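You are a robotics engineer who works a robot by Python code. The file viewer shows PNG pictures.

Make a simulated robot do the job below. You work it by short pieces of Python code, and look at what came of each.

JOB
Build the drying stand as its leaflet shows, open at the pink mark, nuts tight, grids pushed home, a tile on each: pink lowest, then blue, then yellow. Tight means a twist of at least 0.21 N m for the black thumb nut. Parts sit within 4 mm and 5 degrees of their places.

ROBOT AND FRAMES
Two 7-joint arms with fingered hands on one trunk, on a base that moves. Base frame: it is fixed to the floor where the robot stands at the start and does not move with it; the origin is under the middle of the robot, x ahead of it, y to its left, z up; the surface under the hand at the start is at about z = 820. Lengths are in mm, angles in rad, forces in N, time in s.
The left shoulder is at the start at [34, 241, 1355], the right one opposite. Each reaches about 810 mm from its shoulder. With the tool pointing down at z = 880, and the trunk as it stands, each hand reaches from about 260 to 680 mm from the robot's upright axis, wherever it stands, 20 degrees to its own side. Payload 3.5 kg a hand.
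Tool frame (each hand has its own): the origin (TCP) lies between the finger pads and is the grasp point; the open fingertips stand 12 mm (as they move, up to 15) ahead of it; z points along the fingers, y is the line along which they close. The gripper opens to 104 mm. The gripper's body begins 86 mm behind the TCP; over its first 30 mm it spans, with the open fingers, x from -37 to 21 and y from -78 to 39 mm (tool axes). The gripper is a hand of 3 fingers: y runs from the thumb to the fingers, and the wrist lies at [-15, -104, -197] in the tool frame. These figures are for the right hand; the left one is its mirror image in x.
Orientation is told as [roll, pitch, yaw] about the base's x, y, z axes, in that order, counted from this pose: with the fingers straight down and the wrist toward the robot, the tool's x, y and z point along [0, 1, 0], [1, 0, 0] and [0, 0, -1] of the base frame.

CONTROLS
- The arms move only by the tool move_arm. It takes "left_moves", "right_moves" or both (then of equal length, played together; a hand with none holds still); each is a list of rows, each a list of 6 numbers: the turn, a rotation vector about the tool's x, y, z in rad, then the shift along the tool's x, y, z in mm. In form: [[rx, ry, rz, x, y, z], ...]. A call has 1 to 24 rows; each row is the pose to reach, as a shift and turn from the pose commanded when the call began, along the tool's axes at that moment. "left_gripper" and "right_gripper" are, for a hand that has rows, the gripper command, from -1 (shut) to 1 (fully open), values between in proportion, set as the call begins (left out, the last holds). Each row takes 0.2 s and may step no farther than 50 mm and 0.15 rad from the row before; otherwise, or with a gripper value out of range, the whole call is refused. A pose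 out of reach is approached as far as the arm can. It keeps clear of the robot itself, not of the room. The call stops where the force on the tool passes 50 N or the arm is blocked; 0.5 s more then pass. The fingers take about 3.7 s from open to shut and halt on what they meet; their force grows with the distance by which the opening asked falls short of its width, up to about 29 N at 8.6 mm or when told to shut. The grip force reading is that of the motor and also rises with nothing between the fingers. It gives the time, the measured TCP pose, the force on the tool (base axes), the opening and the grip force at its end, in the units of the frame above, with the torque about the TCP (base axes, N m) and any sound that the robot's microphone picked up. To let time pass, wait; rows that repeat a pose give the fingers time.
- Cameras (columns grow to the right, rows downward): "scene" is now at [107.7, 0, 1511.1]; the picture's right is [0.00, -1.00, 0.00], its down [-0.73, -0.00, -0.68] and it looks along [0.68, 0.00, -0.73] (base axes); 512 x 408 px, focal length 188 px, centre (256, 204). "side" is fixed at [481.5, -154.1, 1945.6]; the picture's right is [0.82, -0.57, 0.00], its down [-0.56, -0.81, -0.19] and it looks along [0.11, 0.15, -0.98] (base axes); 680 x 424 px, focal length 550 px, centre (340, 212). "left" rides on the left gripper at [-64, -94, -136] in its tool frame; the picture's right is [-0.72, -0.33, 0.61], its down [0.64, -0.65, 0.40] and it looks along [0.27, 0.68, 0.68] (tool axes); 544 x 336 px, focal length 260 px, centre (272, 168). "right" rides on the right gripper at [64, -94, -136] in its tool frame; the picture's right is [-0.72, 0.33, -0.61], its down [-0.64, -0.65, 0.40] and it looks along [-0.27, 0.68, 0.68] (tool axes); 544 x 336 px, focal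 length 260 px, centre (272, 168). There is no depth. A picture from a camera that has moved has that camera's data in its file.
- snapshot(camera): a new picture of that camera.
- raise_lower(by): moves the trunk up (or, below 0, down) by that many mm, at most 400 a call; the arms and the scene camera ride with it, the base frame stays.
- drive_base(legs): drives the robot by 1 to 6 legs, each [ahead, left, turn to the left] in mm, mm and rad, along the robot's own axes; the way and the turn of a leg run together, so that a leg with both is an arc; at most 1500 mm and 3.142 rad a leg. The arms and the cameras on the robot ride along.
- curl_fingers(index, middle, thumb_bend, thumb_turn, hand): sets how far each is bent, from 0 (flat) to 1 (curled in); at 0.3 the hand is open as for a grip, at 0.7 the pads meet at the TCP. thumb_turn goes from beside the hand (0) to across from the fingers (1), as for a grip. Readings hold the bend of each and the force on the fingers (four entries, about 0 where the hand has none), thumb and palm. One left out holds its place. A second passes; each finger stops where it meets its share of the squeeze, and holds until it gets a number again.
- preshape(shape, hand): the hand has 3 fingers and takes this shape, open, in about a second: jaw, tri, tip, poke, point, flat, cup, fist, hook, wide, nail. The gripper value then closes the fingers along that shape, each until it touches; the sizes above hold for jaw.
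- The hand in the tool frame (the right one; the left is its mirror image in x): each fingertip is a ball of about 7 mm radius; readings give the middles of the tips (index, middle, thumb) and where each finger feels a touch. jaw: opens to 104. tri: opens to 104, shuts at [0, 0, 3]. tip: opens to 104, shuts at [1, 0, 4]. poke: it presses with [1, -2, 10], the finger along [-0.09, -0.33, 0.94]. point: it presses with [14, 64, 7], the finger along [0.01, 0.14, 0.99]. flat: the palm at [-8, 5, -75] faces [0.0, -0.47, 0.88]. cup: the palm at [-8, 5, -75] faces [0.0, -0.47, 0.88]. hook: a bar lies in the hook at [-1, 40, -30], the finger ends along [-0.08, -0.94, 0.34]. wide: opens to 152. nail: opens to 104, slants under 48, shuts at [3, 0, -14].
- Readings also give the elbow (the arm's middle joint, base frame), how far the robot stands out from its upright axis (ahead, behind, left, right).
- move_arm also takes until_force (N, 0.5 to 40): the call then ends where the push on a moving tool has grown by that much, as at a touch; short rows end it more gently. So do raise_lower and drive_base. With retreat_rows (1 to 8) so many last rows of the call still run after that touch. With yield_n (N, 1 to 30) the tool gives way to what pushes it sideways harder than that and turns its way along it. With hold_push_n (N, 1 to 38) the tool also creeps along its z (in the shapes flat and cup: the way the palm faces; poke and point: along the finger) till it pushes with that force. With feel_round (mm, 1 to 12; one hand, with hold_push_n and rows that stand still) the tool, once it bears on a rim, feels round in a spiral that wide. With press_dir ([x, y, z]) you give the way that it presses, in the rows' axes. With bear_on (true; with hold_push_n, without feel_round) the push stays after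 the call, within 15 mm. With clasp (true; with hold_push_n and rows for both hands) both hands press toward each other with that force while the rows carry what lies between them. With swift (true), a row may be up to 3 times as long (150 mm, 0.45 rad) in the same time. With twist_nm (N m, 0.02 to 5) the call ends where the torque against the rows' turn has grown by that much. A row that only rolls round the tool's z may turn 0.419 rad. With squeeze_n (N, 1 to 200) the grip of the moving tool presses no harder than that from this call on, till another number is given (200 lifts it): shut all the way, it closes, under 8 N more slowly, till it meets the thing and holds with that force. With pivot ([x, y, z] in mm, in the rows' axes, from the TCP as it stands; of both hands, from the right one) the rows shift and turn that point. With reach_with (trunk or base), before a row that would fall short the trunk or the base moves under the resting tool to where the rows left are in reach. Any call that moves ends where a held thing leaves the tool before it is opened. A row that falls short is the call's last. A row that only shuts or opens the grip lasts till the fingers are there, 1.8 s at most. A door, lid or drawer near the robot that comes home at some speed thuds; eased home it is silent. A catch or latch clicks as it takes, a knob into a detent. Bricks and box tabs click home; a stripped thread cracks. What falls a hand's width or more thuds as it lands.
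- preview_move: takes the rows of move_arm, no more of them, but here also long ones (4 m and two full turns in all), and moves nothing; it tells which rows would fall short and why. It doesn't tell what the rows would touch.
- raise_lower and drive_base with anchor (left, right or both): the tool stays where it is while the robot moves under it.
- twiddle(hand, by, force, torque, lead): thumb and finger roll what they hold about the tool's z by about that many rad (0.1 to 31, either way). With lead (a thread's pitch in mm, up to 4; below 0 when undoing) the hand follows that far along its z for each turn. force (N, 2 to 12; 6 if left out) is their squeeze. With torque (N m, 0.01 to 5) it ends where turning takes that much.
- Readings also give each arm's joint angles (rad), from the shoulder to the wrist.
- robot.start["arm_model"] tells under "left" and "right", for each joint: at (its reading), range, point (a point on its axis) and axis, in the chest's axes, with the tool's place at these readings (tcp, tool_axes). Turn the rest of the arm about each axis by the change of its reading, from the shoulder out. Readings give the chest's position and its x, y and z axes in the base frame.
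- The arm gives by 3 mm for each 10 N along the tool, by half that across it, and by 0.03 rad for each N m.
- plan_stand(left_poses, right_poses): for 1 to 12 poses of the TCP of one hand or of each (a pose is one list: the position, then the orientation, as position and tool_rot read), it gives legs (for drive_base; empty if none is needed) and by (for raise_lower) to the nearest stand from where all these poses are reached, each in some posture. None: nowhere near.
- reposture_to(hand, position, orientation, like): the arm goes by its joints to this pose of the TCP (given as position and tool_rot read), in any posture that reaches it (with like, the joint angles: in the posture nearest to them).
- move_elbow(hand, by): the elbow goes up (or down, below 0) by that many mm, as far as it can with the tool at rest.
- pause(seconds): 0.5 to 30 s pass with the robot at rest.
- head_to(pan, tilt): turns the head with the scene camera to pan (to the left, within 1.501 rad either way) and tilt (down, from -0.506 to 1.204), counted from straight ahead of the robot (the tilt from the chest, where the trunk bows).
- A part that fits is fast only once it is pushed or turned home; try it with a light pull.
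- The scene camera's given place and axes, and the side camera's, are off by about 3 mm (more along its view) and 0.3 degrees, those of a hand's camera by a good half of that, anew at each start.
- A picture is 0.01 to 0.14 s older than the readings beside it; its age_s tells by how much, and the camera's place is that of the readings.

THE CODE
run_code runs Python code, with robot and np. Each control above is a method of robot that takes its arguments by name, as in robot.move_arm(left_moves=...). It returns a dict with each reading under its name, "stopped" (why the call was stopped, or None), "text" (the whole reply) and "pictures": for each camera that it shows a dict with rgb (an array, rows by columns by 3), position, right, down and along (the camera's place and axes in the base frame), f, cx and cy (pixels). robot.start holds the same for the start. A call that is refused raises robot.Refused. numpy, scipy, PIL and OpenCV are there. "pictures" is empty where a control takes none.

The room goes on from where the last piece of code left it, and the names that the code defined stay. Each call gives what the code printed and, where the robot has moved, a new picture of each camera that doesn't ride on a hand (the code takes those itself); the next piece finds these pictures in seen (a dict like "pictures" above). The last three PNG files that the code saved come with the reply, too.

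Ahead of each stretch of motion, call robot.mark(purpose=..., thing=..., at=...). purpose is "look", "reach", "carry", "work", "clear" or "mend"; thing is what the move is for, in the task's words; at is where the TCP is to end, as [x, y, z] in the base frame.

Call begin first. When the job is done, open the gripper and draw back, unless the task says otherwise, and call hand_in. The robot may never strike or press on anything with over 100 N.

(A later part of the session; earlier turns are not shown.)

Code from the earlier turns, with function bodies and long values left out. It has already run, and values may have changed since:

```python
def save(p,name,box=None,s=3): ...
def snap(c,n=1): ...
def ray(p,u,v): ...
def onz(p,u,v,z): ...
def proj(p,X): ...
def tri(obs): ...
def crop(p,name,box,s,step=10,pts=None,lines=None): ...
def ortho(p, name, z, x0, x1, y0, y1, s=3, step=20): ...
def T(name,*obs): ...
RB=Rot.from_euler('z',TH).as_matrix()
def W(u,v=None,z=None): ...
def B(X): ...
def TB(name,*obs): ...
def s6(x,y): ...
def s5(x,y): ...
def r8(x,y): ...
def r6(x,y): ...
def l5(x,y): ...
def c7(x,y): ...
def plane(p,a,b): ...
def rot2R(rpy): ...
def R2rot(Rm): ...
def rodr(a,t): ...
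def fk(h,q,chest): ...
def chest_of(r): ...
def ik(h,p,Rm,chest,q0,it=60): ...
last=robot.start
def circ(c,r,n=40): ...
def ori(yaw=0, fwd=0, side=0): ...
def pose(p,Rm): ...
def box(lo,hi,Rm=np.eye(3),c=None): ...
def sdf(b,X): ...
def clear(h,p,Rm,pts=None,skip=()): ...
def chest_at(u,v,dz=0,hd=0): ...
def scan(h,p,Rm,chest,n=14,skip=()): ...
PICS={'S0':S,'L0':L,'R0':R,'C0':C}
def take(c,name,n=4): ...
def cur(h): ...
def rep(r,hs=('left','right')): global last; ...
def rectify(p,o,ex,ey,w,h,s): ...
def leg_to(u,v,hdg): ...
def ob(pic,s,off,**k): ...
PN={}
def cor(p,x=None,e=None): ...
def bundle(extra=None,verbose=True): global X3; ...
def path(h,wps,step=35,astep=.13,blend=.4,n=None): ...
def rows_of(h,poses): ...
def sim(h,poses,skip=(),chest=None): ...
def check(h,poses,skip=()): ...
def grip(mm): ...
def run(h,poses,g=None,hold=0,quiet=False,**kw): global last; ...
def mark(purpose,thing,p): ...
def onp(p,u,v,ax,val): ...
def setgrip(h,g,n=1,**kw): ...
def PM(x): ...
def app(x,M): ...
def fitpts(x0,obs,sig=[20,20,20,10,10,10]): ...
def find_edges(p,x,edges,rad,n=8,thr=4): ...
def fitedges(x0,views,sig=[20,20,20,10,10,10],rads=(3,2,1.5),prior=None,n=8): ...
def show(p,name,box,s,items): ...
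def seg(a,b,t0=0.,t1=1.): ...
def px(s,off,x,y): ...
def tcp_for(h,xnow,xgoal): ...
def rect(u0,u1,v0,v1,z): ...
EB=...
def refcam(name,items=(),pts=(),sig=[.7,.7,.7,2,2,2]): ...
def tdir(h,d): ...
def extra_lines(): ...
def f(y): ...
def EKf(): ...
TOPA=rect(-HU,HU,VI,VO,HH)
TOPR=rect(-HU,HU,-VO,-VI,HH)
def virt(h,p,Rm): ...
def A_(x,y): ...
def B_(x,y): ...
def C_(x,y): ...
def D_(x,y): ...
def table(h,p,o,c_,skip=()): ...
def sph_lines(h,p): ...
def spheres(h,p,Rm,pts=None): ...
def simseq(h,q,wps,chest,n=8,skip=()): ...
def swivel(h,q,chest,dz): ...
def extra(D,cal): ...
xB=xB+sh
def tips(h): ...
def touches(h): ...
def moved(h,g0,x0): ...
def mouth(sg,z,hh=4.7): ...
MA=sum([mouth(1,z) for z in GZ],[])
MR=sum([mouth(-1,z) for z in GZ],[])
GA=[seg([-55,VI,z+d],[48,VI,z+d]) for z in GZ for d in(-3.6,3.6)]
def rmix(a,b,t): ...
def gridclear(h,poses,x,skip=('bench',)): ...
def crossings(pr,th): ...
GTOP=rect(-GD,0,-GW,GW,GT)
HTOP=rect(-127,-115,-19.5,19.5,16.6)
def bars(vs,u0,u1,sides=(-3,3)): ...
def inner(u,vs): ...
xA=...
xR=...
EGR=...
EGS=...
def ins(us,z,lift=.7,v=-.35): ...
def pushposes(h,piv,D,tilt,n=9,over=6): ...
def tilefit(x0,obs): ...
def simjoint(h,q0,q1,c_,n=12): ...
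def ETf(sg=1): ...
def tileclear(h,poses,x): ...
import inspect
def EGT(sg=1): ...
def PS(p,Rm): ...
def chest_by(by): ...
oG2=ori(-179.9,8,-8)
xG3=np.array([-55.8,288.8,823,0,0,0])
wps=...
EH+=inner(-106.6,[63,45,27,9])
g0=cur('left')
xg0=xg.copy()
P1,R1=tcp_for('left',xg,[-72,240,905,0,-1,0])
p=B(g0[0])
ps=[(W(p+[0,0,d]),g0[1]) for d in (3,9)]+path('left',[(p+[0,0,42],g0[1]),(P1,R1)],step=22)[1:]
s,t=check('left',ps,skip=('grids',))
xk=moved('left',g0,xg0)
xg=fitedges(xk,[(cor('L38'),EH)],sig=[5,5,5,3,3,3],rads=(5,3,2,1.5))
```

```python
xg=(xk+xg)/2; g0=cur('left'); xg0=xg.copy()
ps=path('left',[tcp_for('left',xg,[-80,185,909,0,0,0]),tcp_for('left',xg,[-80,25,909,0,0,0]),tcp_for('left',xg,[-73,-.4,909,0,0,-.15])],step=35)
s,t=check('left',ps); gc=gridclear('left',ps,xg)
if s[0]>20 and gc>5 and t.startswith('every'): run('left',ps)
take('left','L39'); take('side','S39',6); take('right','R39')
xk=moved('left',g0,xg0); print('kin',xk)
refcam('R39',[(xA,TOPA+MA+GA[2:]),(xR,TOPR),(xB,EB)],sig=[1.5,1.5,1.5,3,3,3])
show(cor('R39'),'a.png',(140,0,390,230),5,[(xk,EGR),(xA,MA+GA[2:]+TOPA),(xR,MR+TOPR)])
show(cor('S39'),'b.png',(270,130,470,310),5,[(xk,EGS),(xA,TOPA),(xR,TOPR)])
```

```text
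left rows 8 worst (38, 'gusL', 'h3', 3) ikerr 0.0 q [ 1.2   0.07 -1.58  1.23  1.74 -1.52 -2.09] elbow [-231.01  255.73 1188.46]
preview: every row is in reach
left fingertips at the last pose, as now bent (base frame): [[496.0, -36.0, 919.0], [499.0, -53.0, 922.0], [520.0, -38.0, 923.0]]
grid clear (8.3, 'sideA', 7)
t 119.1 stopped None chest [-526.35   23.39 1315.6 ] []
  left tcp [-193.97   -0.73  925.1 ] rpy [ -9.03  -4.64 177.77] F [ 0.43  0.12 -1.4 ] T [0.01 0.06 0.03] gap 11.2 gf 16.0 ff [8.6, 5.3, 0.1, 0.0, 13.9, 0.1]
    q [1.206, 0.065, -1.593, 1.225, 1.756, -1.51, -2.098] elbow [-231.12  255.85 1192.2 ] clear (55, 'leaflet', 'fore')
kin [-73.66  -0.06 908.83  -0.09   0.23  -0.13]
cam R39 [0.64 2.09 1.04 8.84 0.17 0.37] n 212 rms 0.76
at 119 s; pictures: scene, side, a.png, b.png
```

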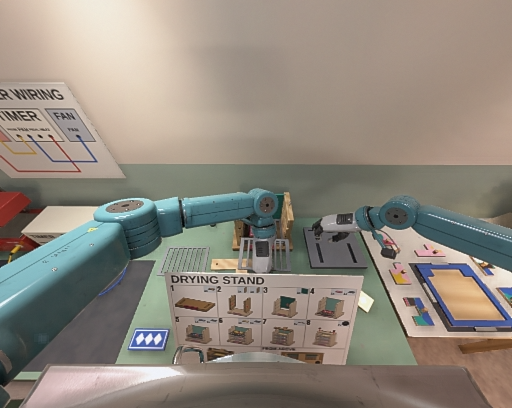

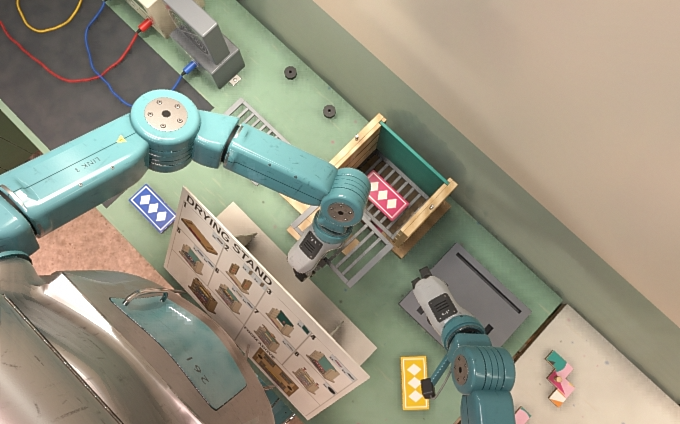

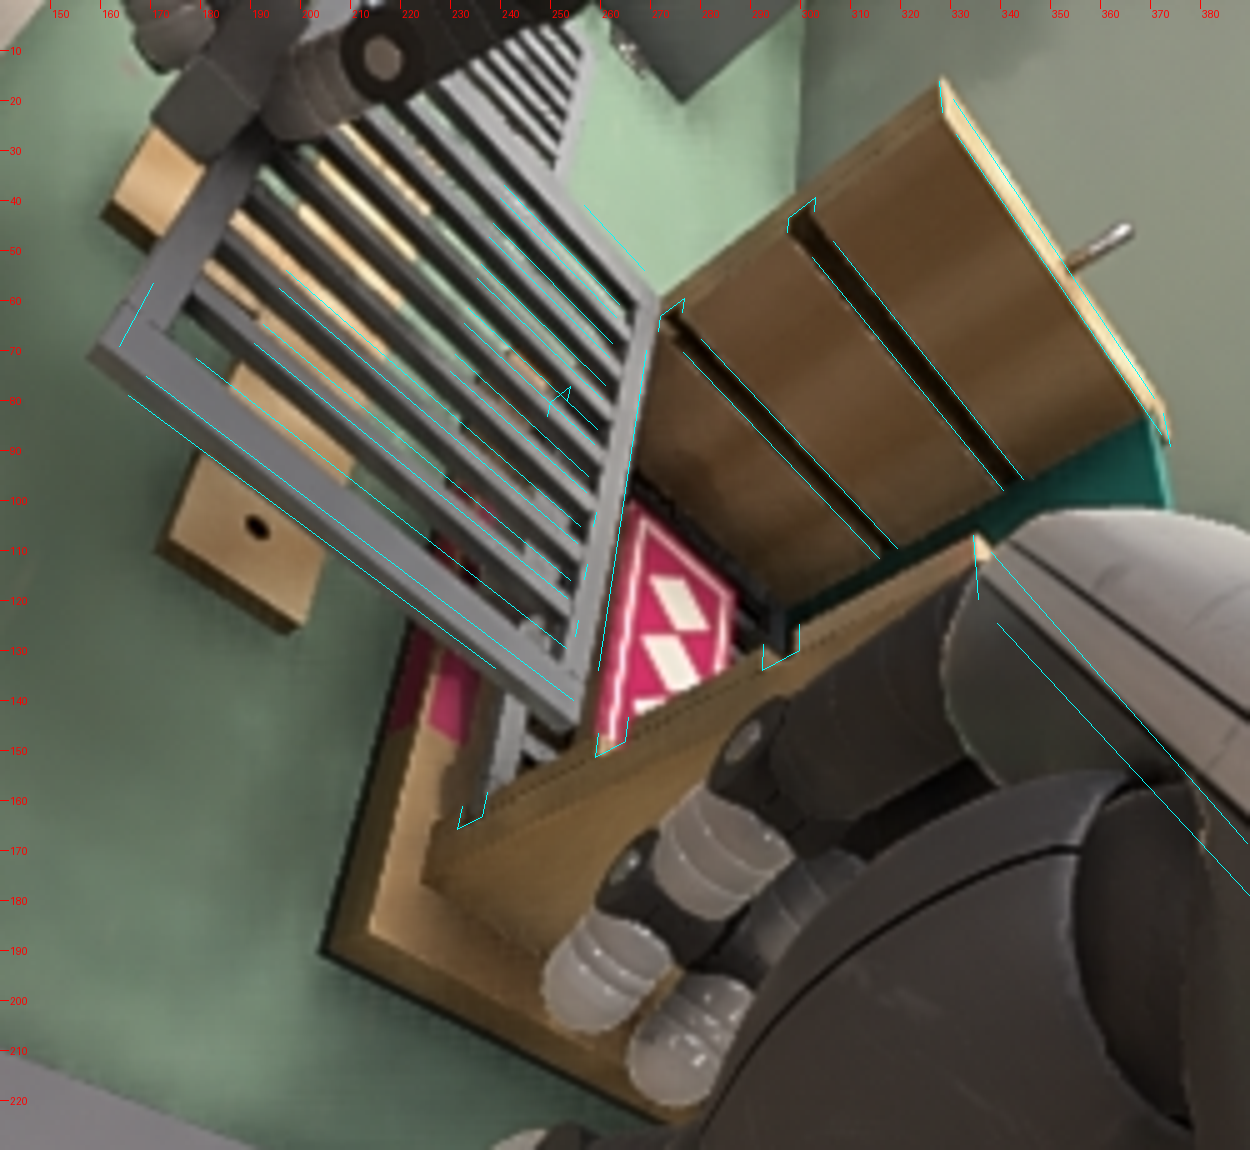

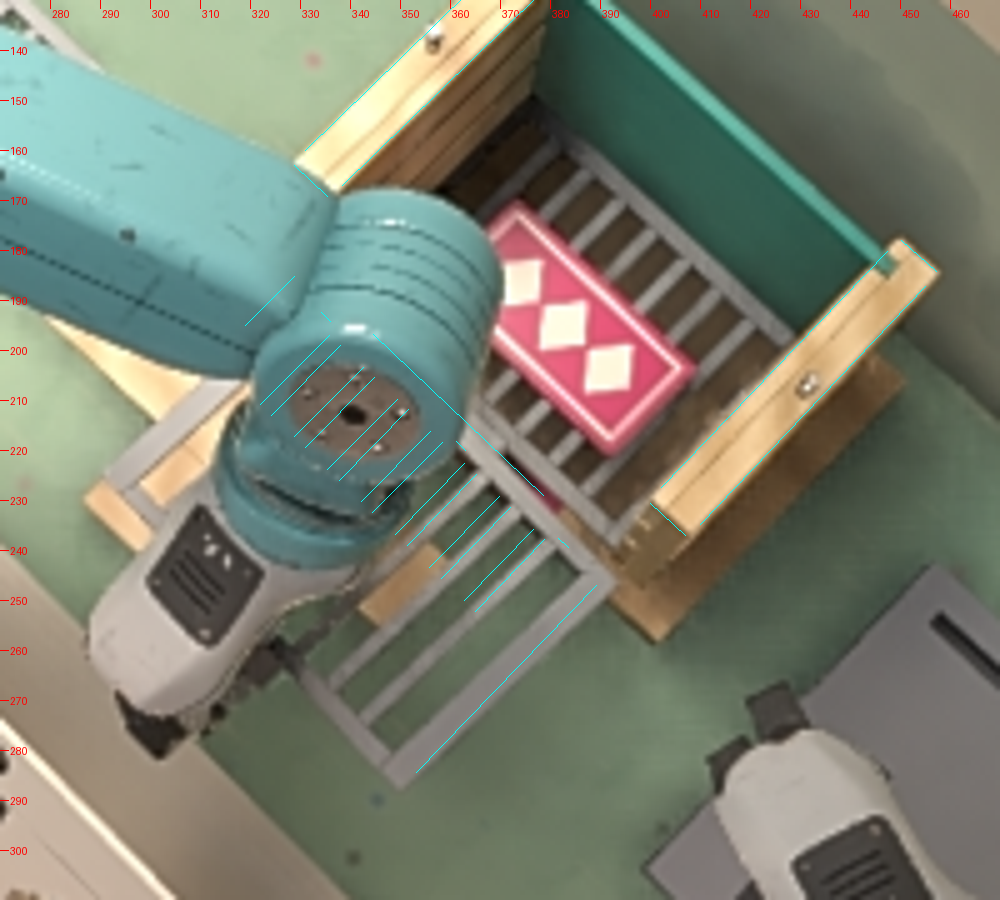

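```python
print(np.array(EB).round(1),xB); print(np.array(TOPA).round(1)); print({k:np.round(v,1) for k,v in PN.items() if k[0] in 'RS' and len(k)==3 and int(k[1:])>20})
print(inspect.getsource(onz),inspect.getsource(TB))
PN['R39']=np.zeros(6)
show(cor('R39'),'a.png',(140,0,390,230),5,[(xA,MA+GA[2:]+TOPA),(xR,MR+TOPR),(xB,EB)])
```

```text
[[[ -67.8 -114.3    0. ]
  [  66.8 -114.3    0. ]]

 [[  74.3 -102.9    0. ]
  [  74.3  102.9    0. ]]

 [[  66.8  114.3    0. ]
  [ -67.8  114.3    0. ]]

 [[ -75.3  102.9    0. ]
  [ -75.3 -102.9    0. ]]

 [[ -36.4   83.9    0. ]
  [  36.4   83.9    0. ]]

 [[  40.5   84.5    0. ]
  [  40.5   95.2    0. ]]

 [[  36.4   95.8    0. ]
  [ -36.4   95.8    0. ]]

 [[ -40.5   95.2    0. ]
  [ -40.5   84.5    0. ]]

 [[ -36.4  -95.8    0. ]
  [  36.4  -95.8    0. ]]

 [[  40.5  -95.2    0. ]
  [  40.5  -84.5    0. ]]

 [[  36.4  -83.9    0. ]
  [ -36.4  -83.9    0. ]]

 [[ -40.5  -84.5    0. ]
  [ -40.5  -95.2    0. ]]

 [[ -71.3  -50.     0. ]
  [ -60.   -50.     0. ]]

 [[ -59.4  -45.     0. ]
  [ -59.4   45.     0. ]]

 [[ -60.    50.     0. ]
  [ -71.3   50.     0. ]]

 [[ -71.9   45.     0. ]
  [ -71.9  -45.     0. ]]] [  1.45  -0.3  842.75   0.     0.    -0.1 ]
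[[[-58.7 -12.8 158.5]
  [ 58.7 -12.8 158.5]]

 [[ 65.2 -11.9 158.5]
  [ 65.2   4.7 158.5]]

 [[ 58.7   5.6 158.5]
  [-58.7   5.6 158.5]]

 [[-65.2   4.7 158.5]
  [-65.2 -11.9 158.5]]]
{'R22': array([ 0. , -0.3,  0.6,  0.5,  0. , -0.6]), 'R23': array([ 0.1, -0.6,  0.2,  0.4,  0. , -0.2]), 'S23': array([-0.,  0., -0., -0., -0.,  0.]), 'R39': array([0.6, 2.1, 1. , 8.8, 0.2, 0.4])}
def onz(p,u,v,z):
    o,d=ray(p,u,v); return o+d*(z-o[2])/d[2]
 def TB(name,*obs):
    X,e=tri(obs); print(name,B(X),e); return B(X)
at 119 s; pictures: a.png
```

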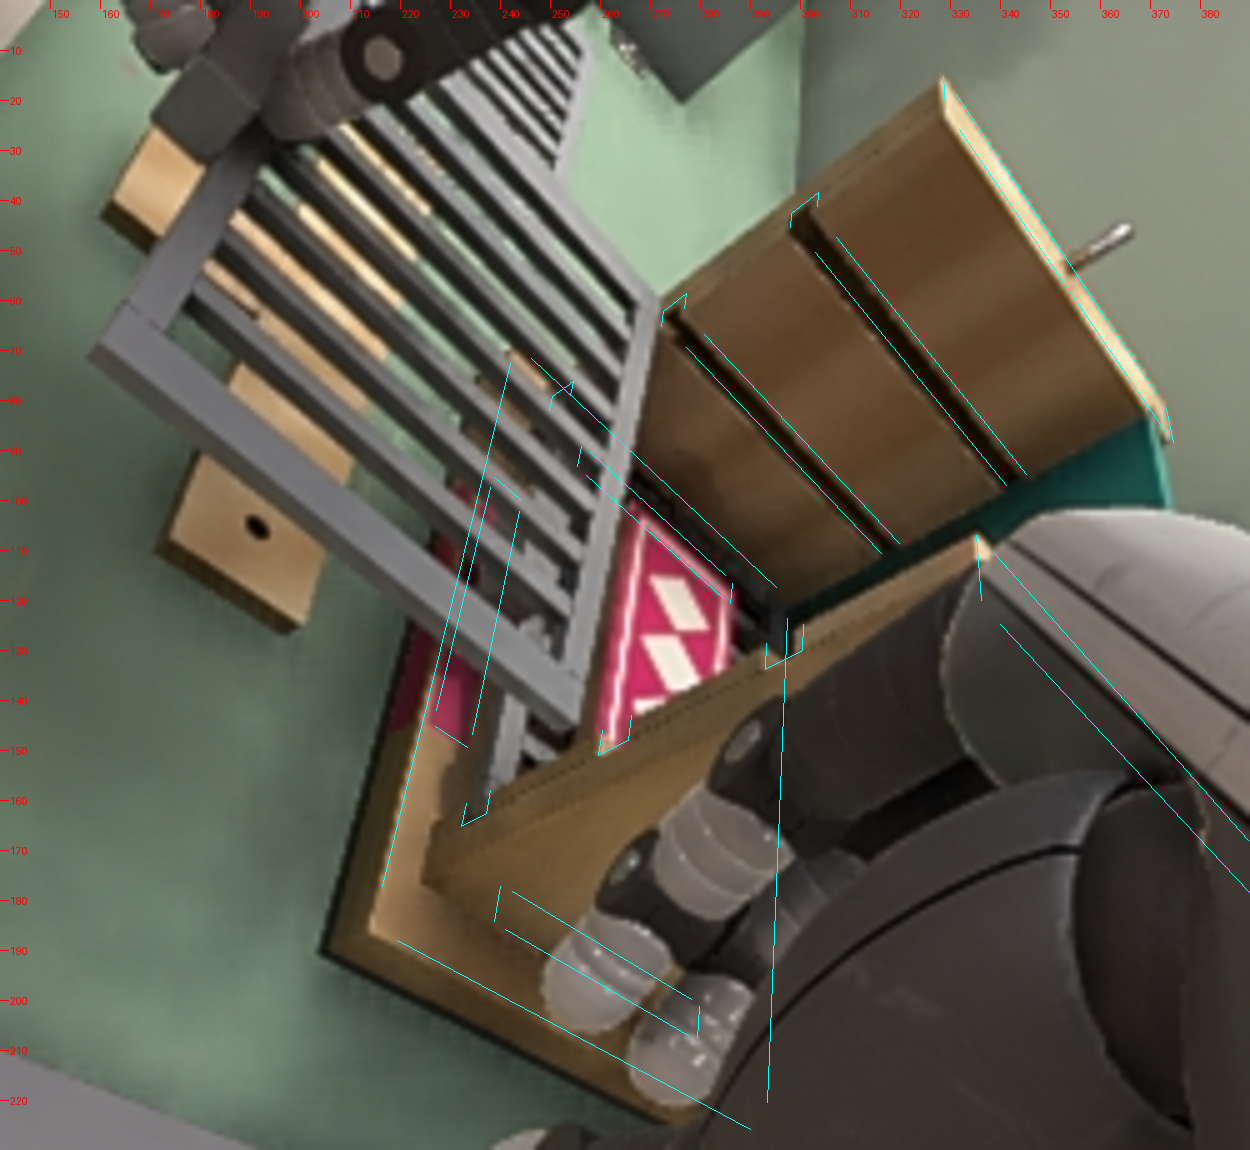

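```python
RA_=[seg([-45,-12.8,z],[35,-12.8,z]) for z in(62.2,69.4,110.3,117.5)]+[TOPA[0],TOPA[2],seg([-65.2,5.6,75],[-65.2,5.6,155])]
RR_=[seg([-65.2,12.8,124],[-65.2,12.8,154]),seg([-65.2,12.8,74],[-65.2,12.8,95])]
RBs=[seg([-75.3,-110,0],[-75.3,-60,0]),seg([-70,-114.3,0],[-25,-114.3,0])]
refcam('R39',[(xA,RA_),(xR,RR_),(xB,RBs)],sig=[1,1,1,2,2,2])
SG2=[seg([-108,-82.8,3],[-8,-82.8,3]),seg([0,-70,3],[0,-58,3]),seg([-114.6,-80,3],[-114.6,-35,3]),seg([-100,-70.8,3],[-14,-70.8,3]),seg([-108,82.8,3],[-85,82.8,3]),seg([-100,70.8,3],[-60,70.8,3])]+bars([-54,-36],-100,-14)+inner(-8,[-63,-45,-27])
xs=fitedges(xk+[0,-3.5,0,0,0,0],[(cor('S39'),SG2)],sig=[10,10,.1,.1,.1,3])
xr=fitedges(xs,[(cor('R39'),EGR)],sig=[10,10,10,3,3,3])
xG=fitedges(xr,[(cor('R39'),EGR),(cor('S39'),SG2)],sig=[10,10,10,3,3,3])
show(cor('R39'),'a.png',(140,0,390,230),5,[(xG,EGR),(xA,MA+RA_),(xR,MR+RR_),(xB,RBs)])
show(cor('S39'),'b.png',(270,130,470,310),5,[(xG,SG2),(xA,TOPA),(xR,TOPR+MR)])
print(fitedges(xA,[(cor('S39'),TOPA)],sig=[2,2,.01,.01,.01,1]),fitedges(xR,[(cor('S39'),TOPR)],sig=[2,2,.01,.01,.01,1]))
```

```text
cam R39 [ 1.12 -0.26  0.86  3.02 -0.22 -1.06] n 87 rms 0.29
edge fit [-74.34  -5.59 908.82  -0.11   0.22  -2.3 ] sd [0.21 0.26 0.1  0.1  0.1  0.2 ] n 100 rms 0.24
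edge fit [-73.18  -3.93 908.42  -0.01   0.79  -2.43] sd [0.33 0.44 0.26 0.1  0.22 0.19] n 177 rms 0.52
edge fit [-74.32  -5.46 909.3   -0.18   1.4   -2.08] sd [0.14 0.17 0.13 0.09 0.18 0.14] n 271 rms 0.47
edge fit [  2.53  89.52 843.19   0.     0.04  -0.29] sd [0.36 0.21 0.01 0.01 0.01 0.34] n 32 rms 0.46
edge fit [  1.92 -90.22 842.98   0.07  -0.05   0.1 ] sd [0.23 0.3  0.01 0.01 0.01 0.44] n 32 rms 0.42
[  2.53  89.52 843.19   0.     0.04  -0.29] [  1.92 -90.22 842.98   0.07  -0.05   0.1 ]
at 119 s; pictures: a.png, b.png
```

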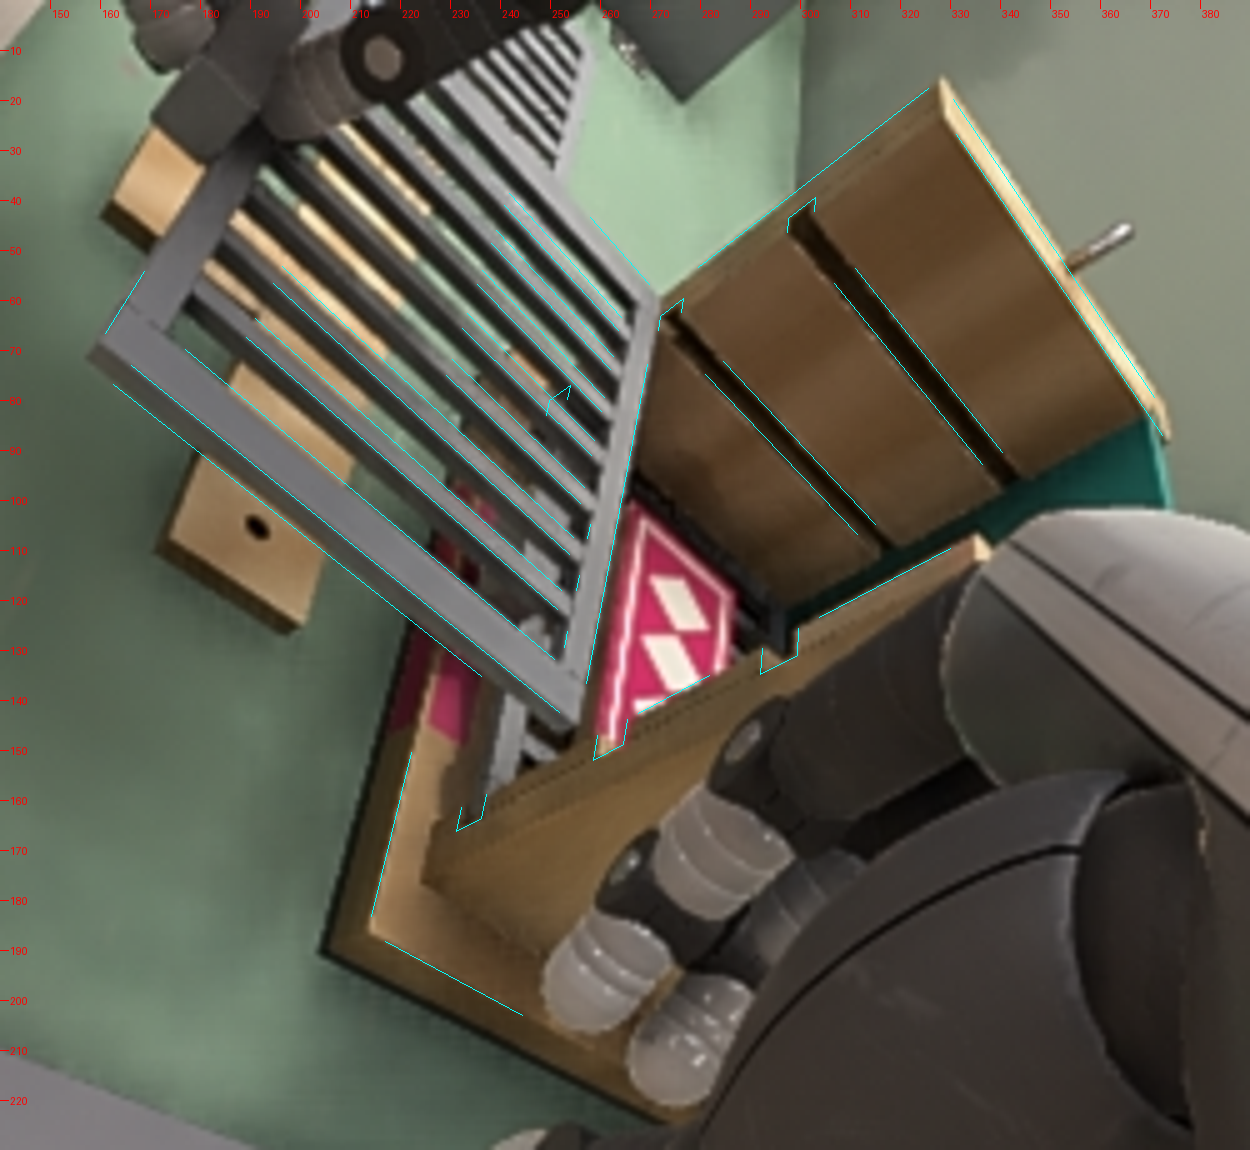

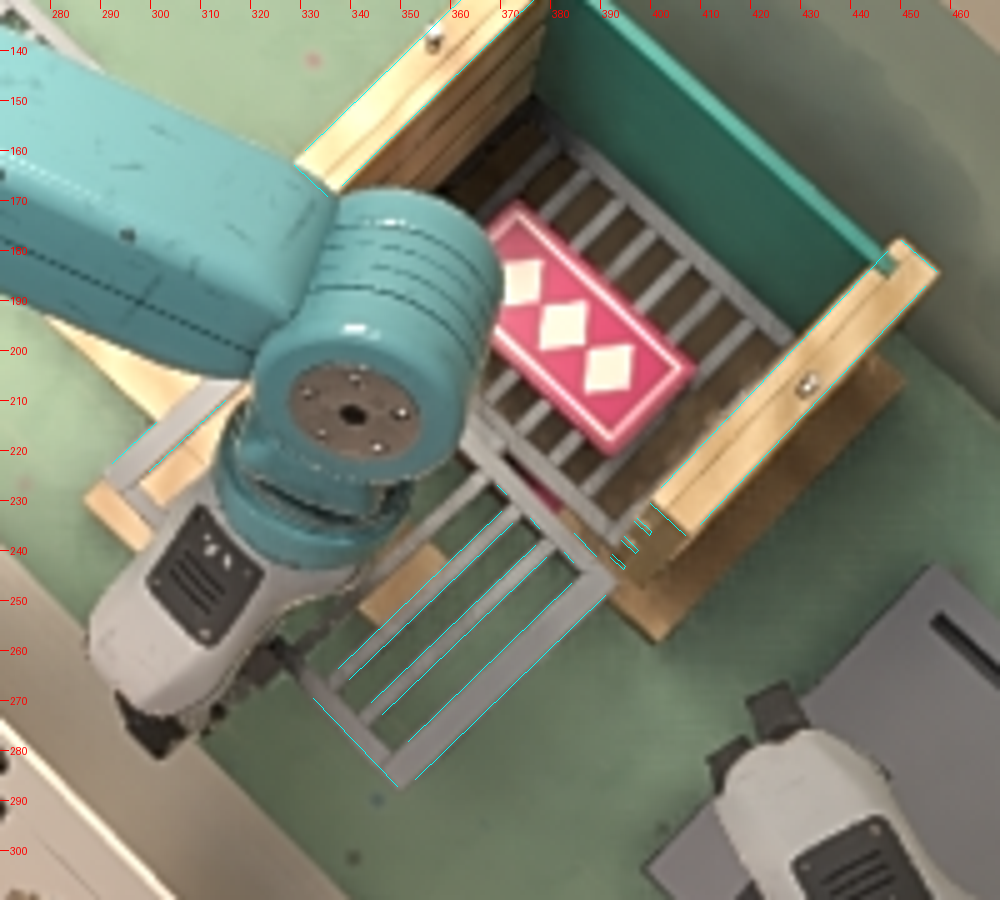

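```python
EH2=[seg([-108,82.8,3],[-30,82.8,3]),seg([-100,70.8,3],[-25,70.8,3]),seg([-114.6,30,3],[-114.6,80,3])]+bars([54,36,18,0,-18],-92,-35,sides=(-3,))+bars([54,36],-92,-35,sides=(3,))+inner(-106.6,[63,45,27])
xl=fitedges(xG,[(cor('L39'),EH2)],sig=[5,5,5,3,3,3],rads=(5,3,2,1.5))
xl38=fitedges(xg0,[(cor('L38'),EH2)],sig=[5,5,5,3,3,3],rads=(3,2,1.5)); print(moved('left',PICS['L38']['tcp'],xl38))
show(cor('L39'),'a.png',(240,100,544,336),4,[(xl,EH2)])
print(tips('left'),touches('left'),last['left_fingertips'])
```

```text
edge fit [-74.61  -5.93 909.84  -0.59  -0.1   -2.24] sd [0.2  0.19 0.77 0.29 0.6  0.16] n 97 rms 0.61
edge fit [-71.58 240.43 906.6    0.09  -2.45   0.12] sd [0.26 0.21 0.83 0.3  0.6  0.15] n 96 rms 0.58
[-74.66  -0.59 909.79  -0.9   -0.82  -0.19]
[[-204.52    4.97  919.98]
 [-206.29  -11.23  922.81]
 [-182.02   -1.5   923.77]] [array([-200.5,    4.2,  919.3]), array([-201.5,  -12.2,  921.7]), array([-186.5,   -0.8,  923.4])] [[-6.0, 11.1, 3.3], [10.5, 12.2, 2.9], [0.1, -11.8, 2.4]]
at 119 s; pictures: a.png
```

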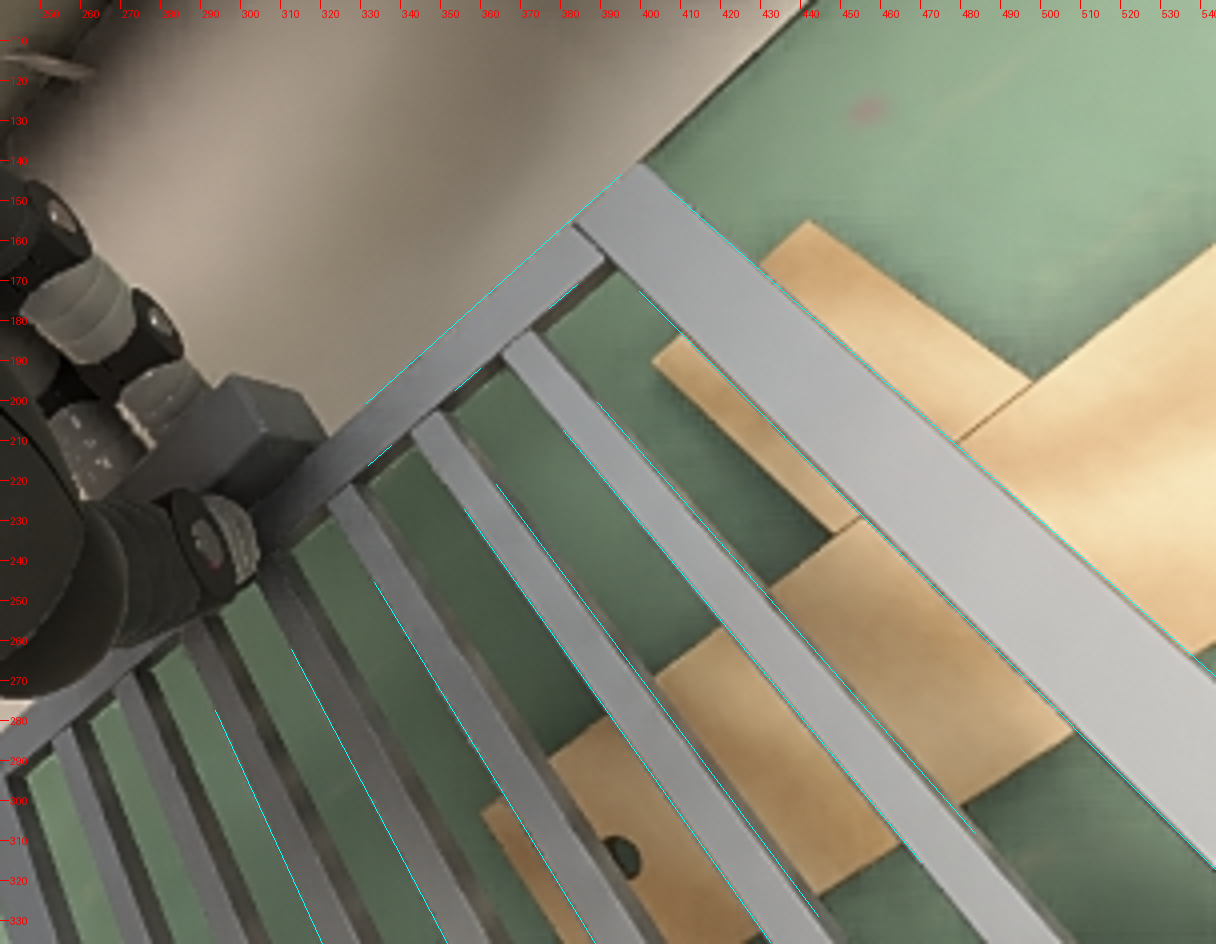

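```python
xG=np.array([-74.3,-5.5,909.2,-.2,1.0,-2.2]); g0=cur('left'); xg0=xG.copy()
ps=[(W(a[0]),a[1]) for a in [tcp_for('left',xG,x) for x in ([-72,-3,909.2,-.1,.5,-1.2],[-69,-.35,909.1,0,0,-.15],[-67.5,-.35,909.1,0,0,-.15])]]
run('left',ps,until_force=4)
def gfit(i,x,SG=None,ER=None,showit=True):
    take('left',f'L{i}'); take('side',f'S{i}',6); take('right',f'R{i}'); PN[f'R{i}']=PN['R39']
    print('kin',x)
    xl=fitedges(x,[(cor(f'L{i}'),EH2)],sig=[5,5,5,3,3,3],rads=(5,3,2,1.5))
    x1=np.array(x); x1[[1,5]]=xl[[1,5]]
    xg=fitedges(x1,[(cor(f'R{i}'),ER or EGR),(cor(f'S{i}'),SG or SG2)],sig=[10,10,10,3,3,3])
    show(cor(f'R{i}'),'a.png',(140,0,390,230),5,[(xg,ER or EGR),(xA,MA),(xR,MR)])
    return xg,xl
xG,xl=gfit(40,moved('left',g0,xg0))
```

```text
t 120.2 stopped None chest [-526.37   23.29 1315.6 ] []
  left tcp [-189.57   -1.19  923.1 ] rpy [ -8.61  -5.82 179.42] F [ 0.24  0.16 -0.6 ] T [-0.    0.03  0.03] gap 11.2 gf 16.6 ff [8.6, 5.4, 0.0, 0.0, 14.0, 0.0]
    q [1.204, 0.068, -1.59, 1.22, 1.742, -1.492, -2.077] elbow [-230.61  256.36 1191.7 ] clear (55, 'leaflet', 'fore')
kin [-69.58  -2.12 909.11   0.08   0.08  -0.4 ]
edge fit [-69.17  -1.73 908.58  -0.33  -1.05  -0.43] sd [0.2  0.19 0.71 0.29 0.56 0.16] n 97 rms 0.58
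edge fit [-67.78  -0.98 908.74  -0.04   0.33  -0.25] sd [0.14 0.16 0.13 0.08 0.16 0.12] n 267 rms 0.52
at 120 s; pictures: scene, side, a.png
```

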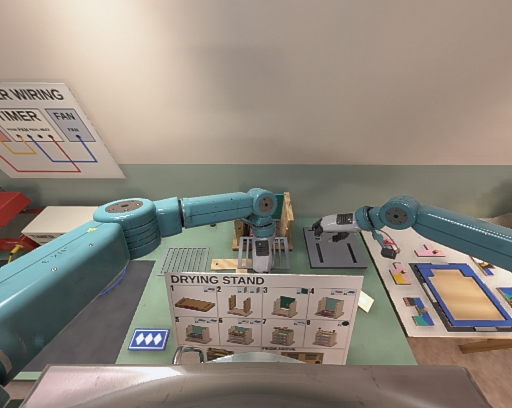

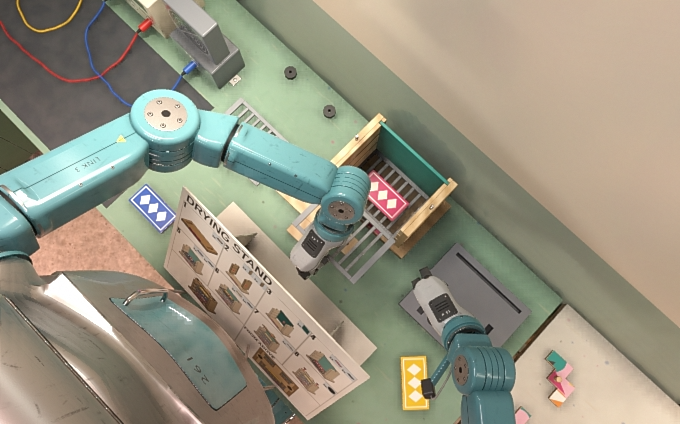

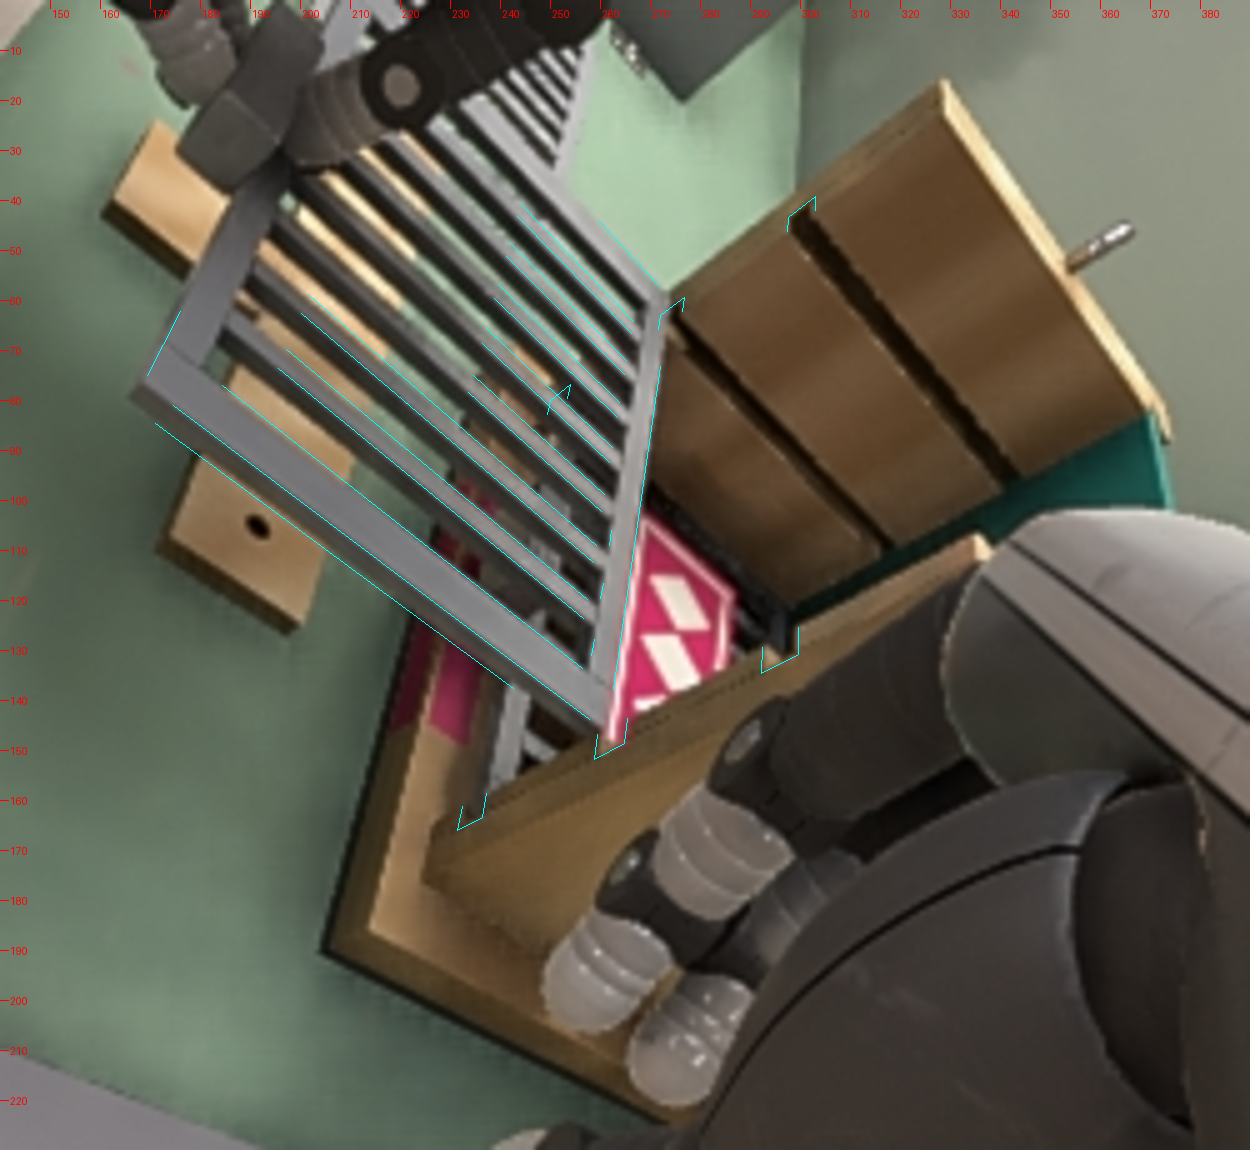

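```python
xG=np.array([-67.9,-1.1,908.74,-.05,.2,-.27]); g0=cur('left'); xg0=xG.copy()
mark('work','grid 2',[-69,0,923])
ps=ins([-66,-63.5,-61,-58,-54,-49,-44,-39,-34,-29,-24,-19,-14,-9,-4,1,6],908.6,lift=.4)
s,t=check('left',ps)
if t.startswith('every'): run('left',ps,until_force=5)
xk=moved('left',g0,xg0); print(xk,touches('left'))
take('right','R41'); PN['R41']=PN['R39']
show(cor('R41'),'a.png',(140,0,390,230),5,[(xk,EGR[:2]+EGR[4:5]),(xA,MA+RA_),(xR,MR+RR_)])
```

```text
left rows 17 worst (34, 'studA', 'cam', 16) ikerr 0.1 q [ 1.25 -0.14 -1.56  0.67  1.77 -1.6  -2.41] elbow [-232.15  194.71 1206.9 ]
preview: every row is in reach
left fingertips at the last pose, as now bent (base frame): [[575.0, -20.0, 917.0], [577.0, -36.0, 919.0], [597.0, -21.0, 921.0]]
t 123.9 stopped None chest [-526.27   23.27 1315.6 ] []
  left tcp [-115.73   -0.59  922.  ] rpy [ -8.71  -6.12 179.48] F [ 0.27 -0.16 -0.4 ] T [-0.01  0.01  0.01] gap 11.4 gf 16.8 ff [9.0, 4.9, 0.1, 0.0, 13.9, 0.0]
    q [1.241, -0.136, -1.541, 0.665, 1.747, -1.609, -2.412] elbow [-234.23  197.13 1204.4 ] clear (33, 'studA', 'cam')
[  6.01  -0.3  908.25  -0.16  -0.09  -0.17] [array([-121.9,    4.7,  916.6]), array([-121.9,  -12.2,  919.3]), array([-108.1,   -1. ,  920.8])]
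at 124 s; pictures: scene, side, a.png
```

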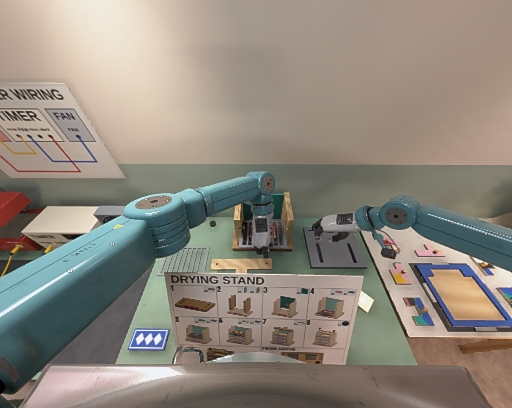

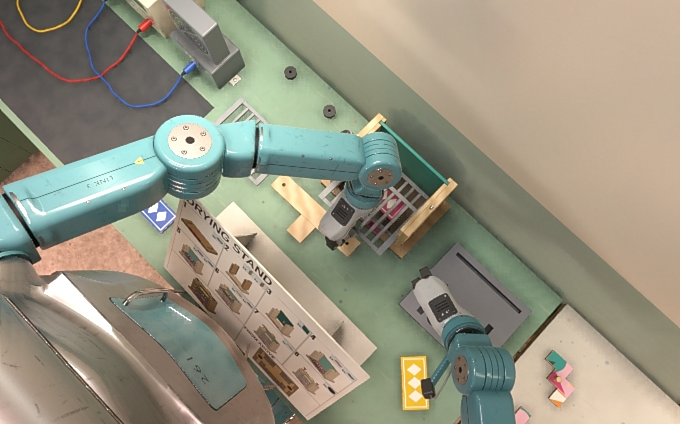

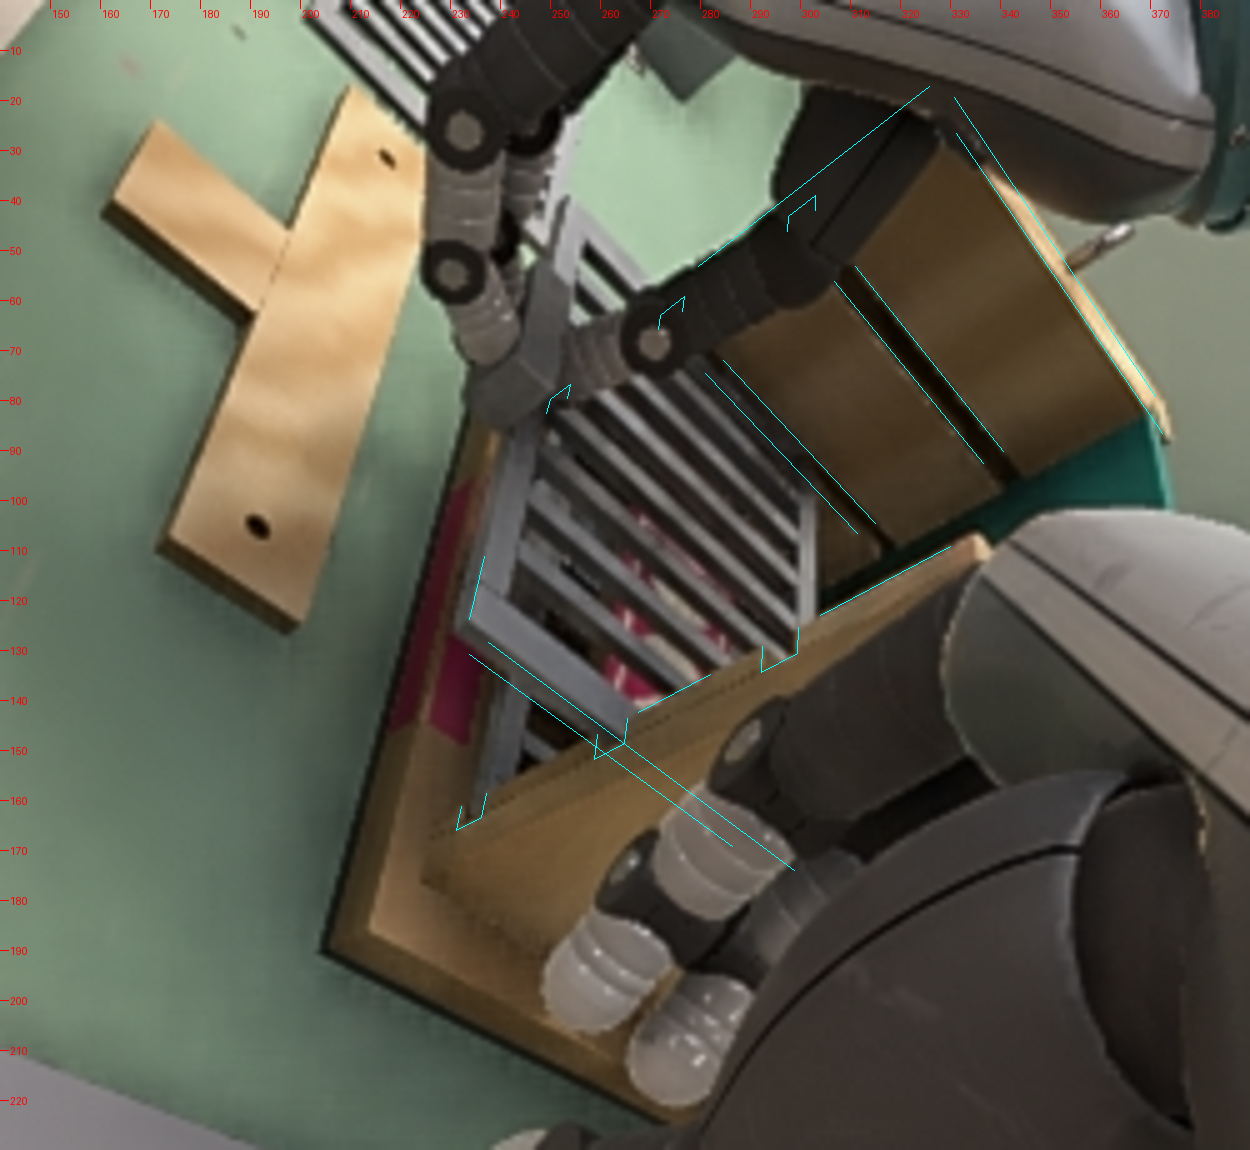

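```python
piv=tips('left')[:2].mean(0)+[-4.4,0,-.4]
ps=pushposes('left',piv,52,14,n=11,over=6)
ps=[(a+RB@np.array([0,2.5*min(1,i/8),1.0*min(1,i/8)]),b) for i,(a,b) in enumerate(ps)]
s,t=check('left',ps)
if t.startswith('every') and s[0]>15: run('left',ps,g=grip(20),until_force=6)
print(tips('left'),touches('left')); extra_lines()
take('right','R42'); PN['R42']=PN['R39']; take('side','S42',6)
xH2=np.array([52,-.4,908.2,0,0,-.15])
FE=[seg([-114.6,-72,3],[-114.6,-25,3]),seg([-114.6,-72,-3],[-114.6,-25,-3])]+inner(-106.6,[-63,-45,-27])
show(cor('R42'),'a.png',(200,30,350,190),7,[(xH2,FE+HTOP),(xA,MA+RA_),(xR,MR+RR_),(xB,RBs)])
show(cor('S42'),'b.png',(320,100,470,270),6,[(xH2,FE+inner(-8,[-63,-45,-27])),(xA,TOPA),(xR,TOPR),(xB,EB[:1])])
```

```text
left rows 13 worst (35, 'studA', 'cam', 0) ikerr 0.1 q [ 1.29 -0.11 -1.58  0.72  1.63 -1.45 -2.4 ] elbow [-226.45  203.11 1216.72]
preview: every row is in reach
left fingertips at the last pose, as now bent (base frame): [[631.0, -6.0, 918.0], [634.0, -22.0, 921.0], [653.0, -7.0, 928.0]]
t 127.1 stopped stopped in row 13 (left hand): the force on the tool changed by as much as was asked; the commanded pose now lies on the row's line, as far along as the tool got chest [-527.47   23.92 1315.8 ] []
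  left tcp [-66.06   1.56 926.2 ] rpy [ -9.12 -19.97 177.09] F [-5.02  1.41  0.5 ] T [ 0.    0.01 -0.02] gap 19.1 gf 0.1 ff [2.9, 1.8, 0.0, 0.0, 0.0, 0.1]
    q [1.299, -0.087, -1.606, 0.777, 1.653, -1.436, -2.372] elbow [-223.8   211.68 1219.4 ] clear (42, 'sideA', 'thumb')
[[-78.24   6.15 916.67]
 [-81.08  -9.81 919.37]
 [-50.06   1.09 929.04]] [array([-74.8,   6. , 915.6]), array([-75. , -10.4, 918.8]), None]
['left_touch: [[-5.5, 11.8, 6.2], [11.2, 11.0, 5.6], -]', "left joints allow a turn about the tool's z of: [1.222, -3.142]", "stopped in row 13 (left hand): the force on the tool changed by as much as was asked; the commanded pose now lies on the row's line, as far along as the tool got"]
at 127 s; pictures: scene, side, a.png, b.png
```

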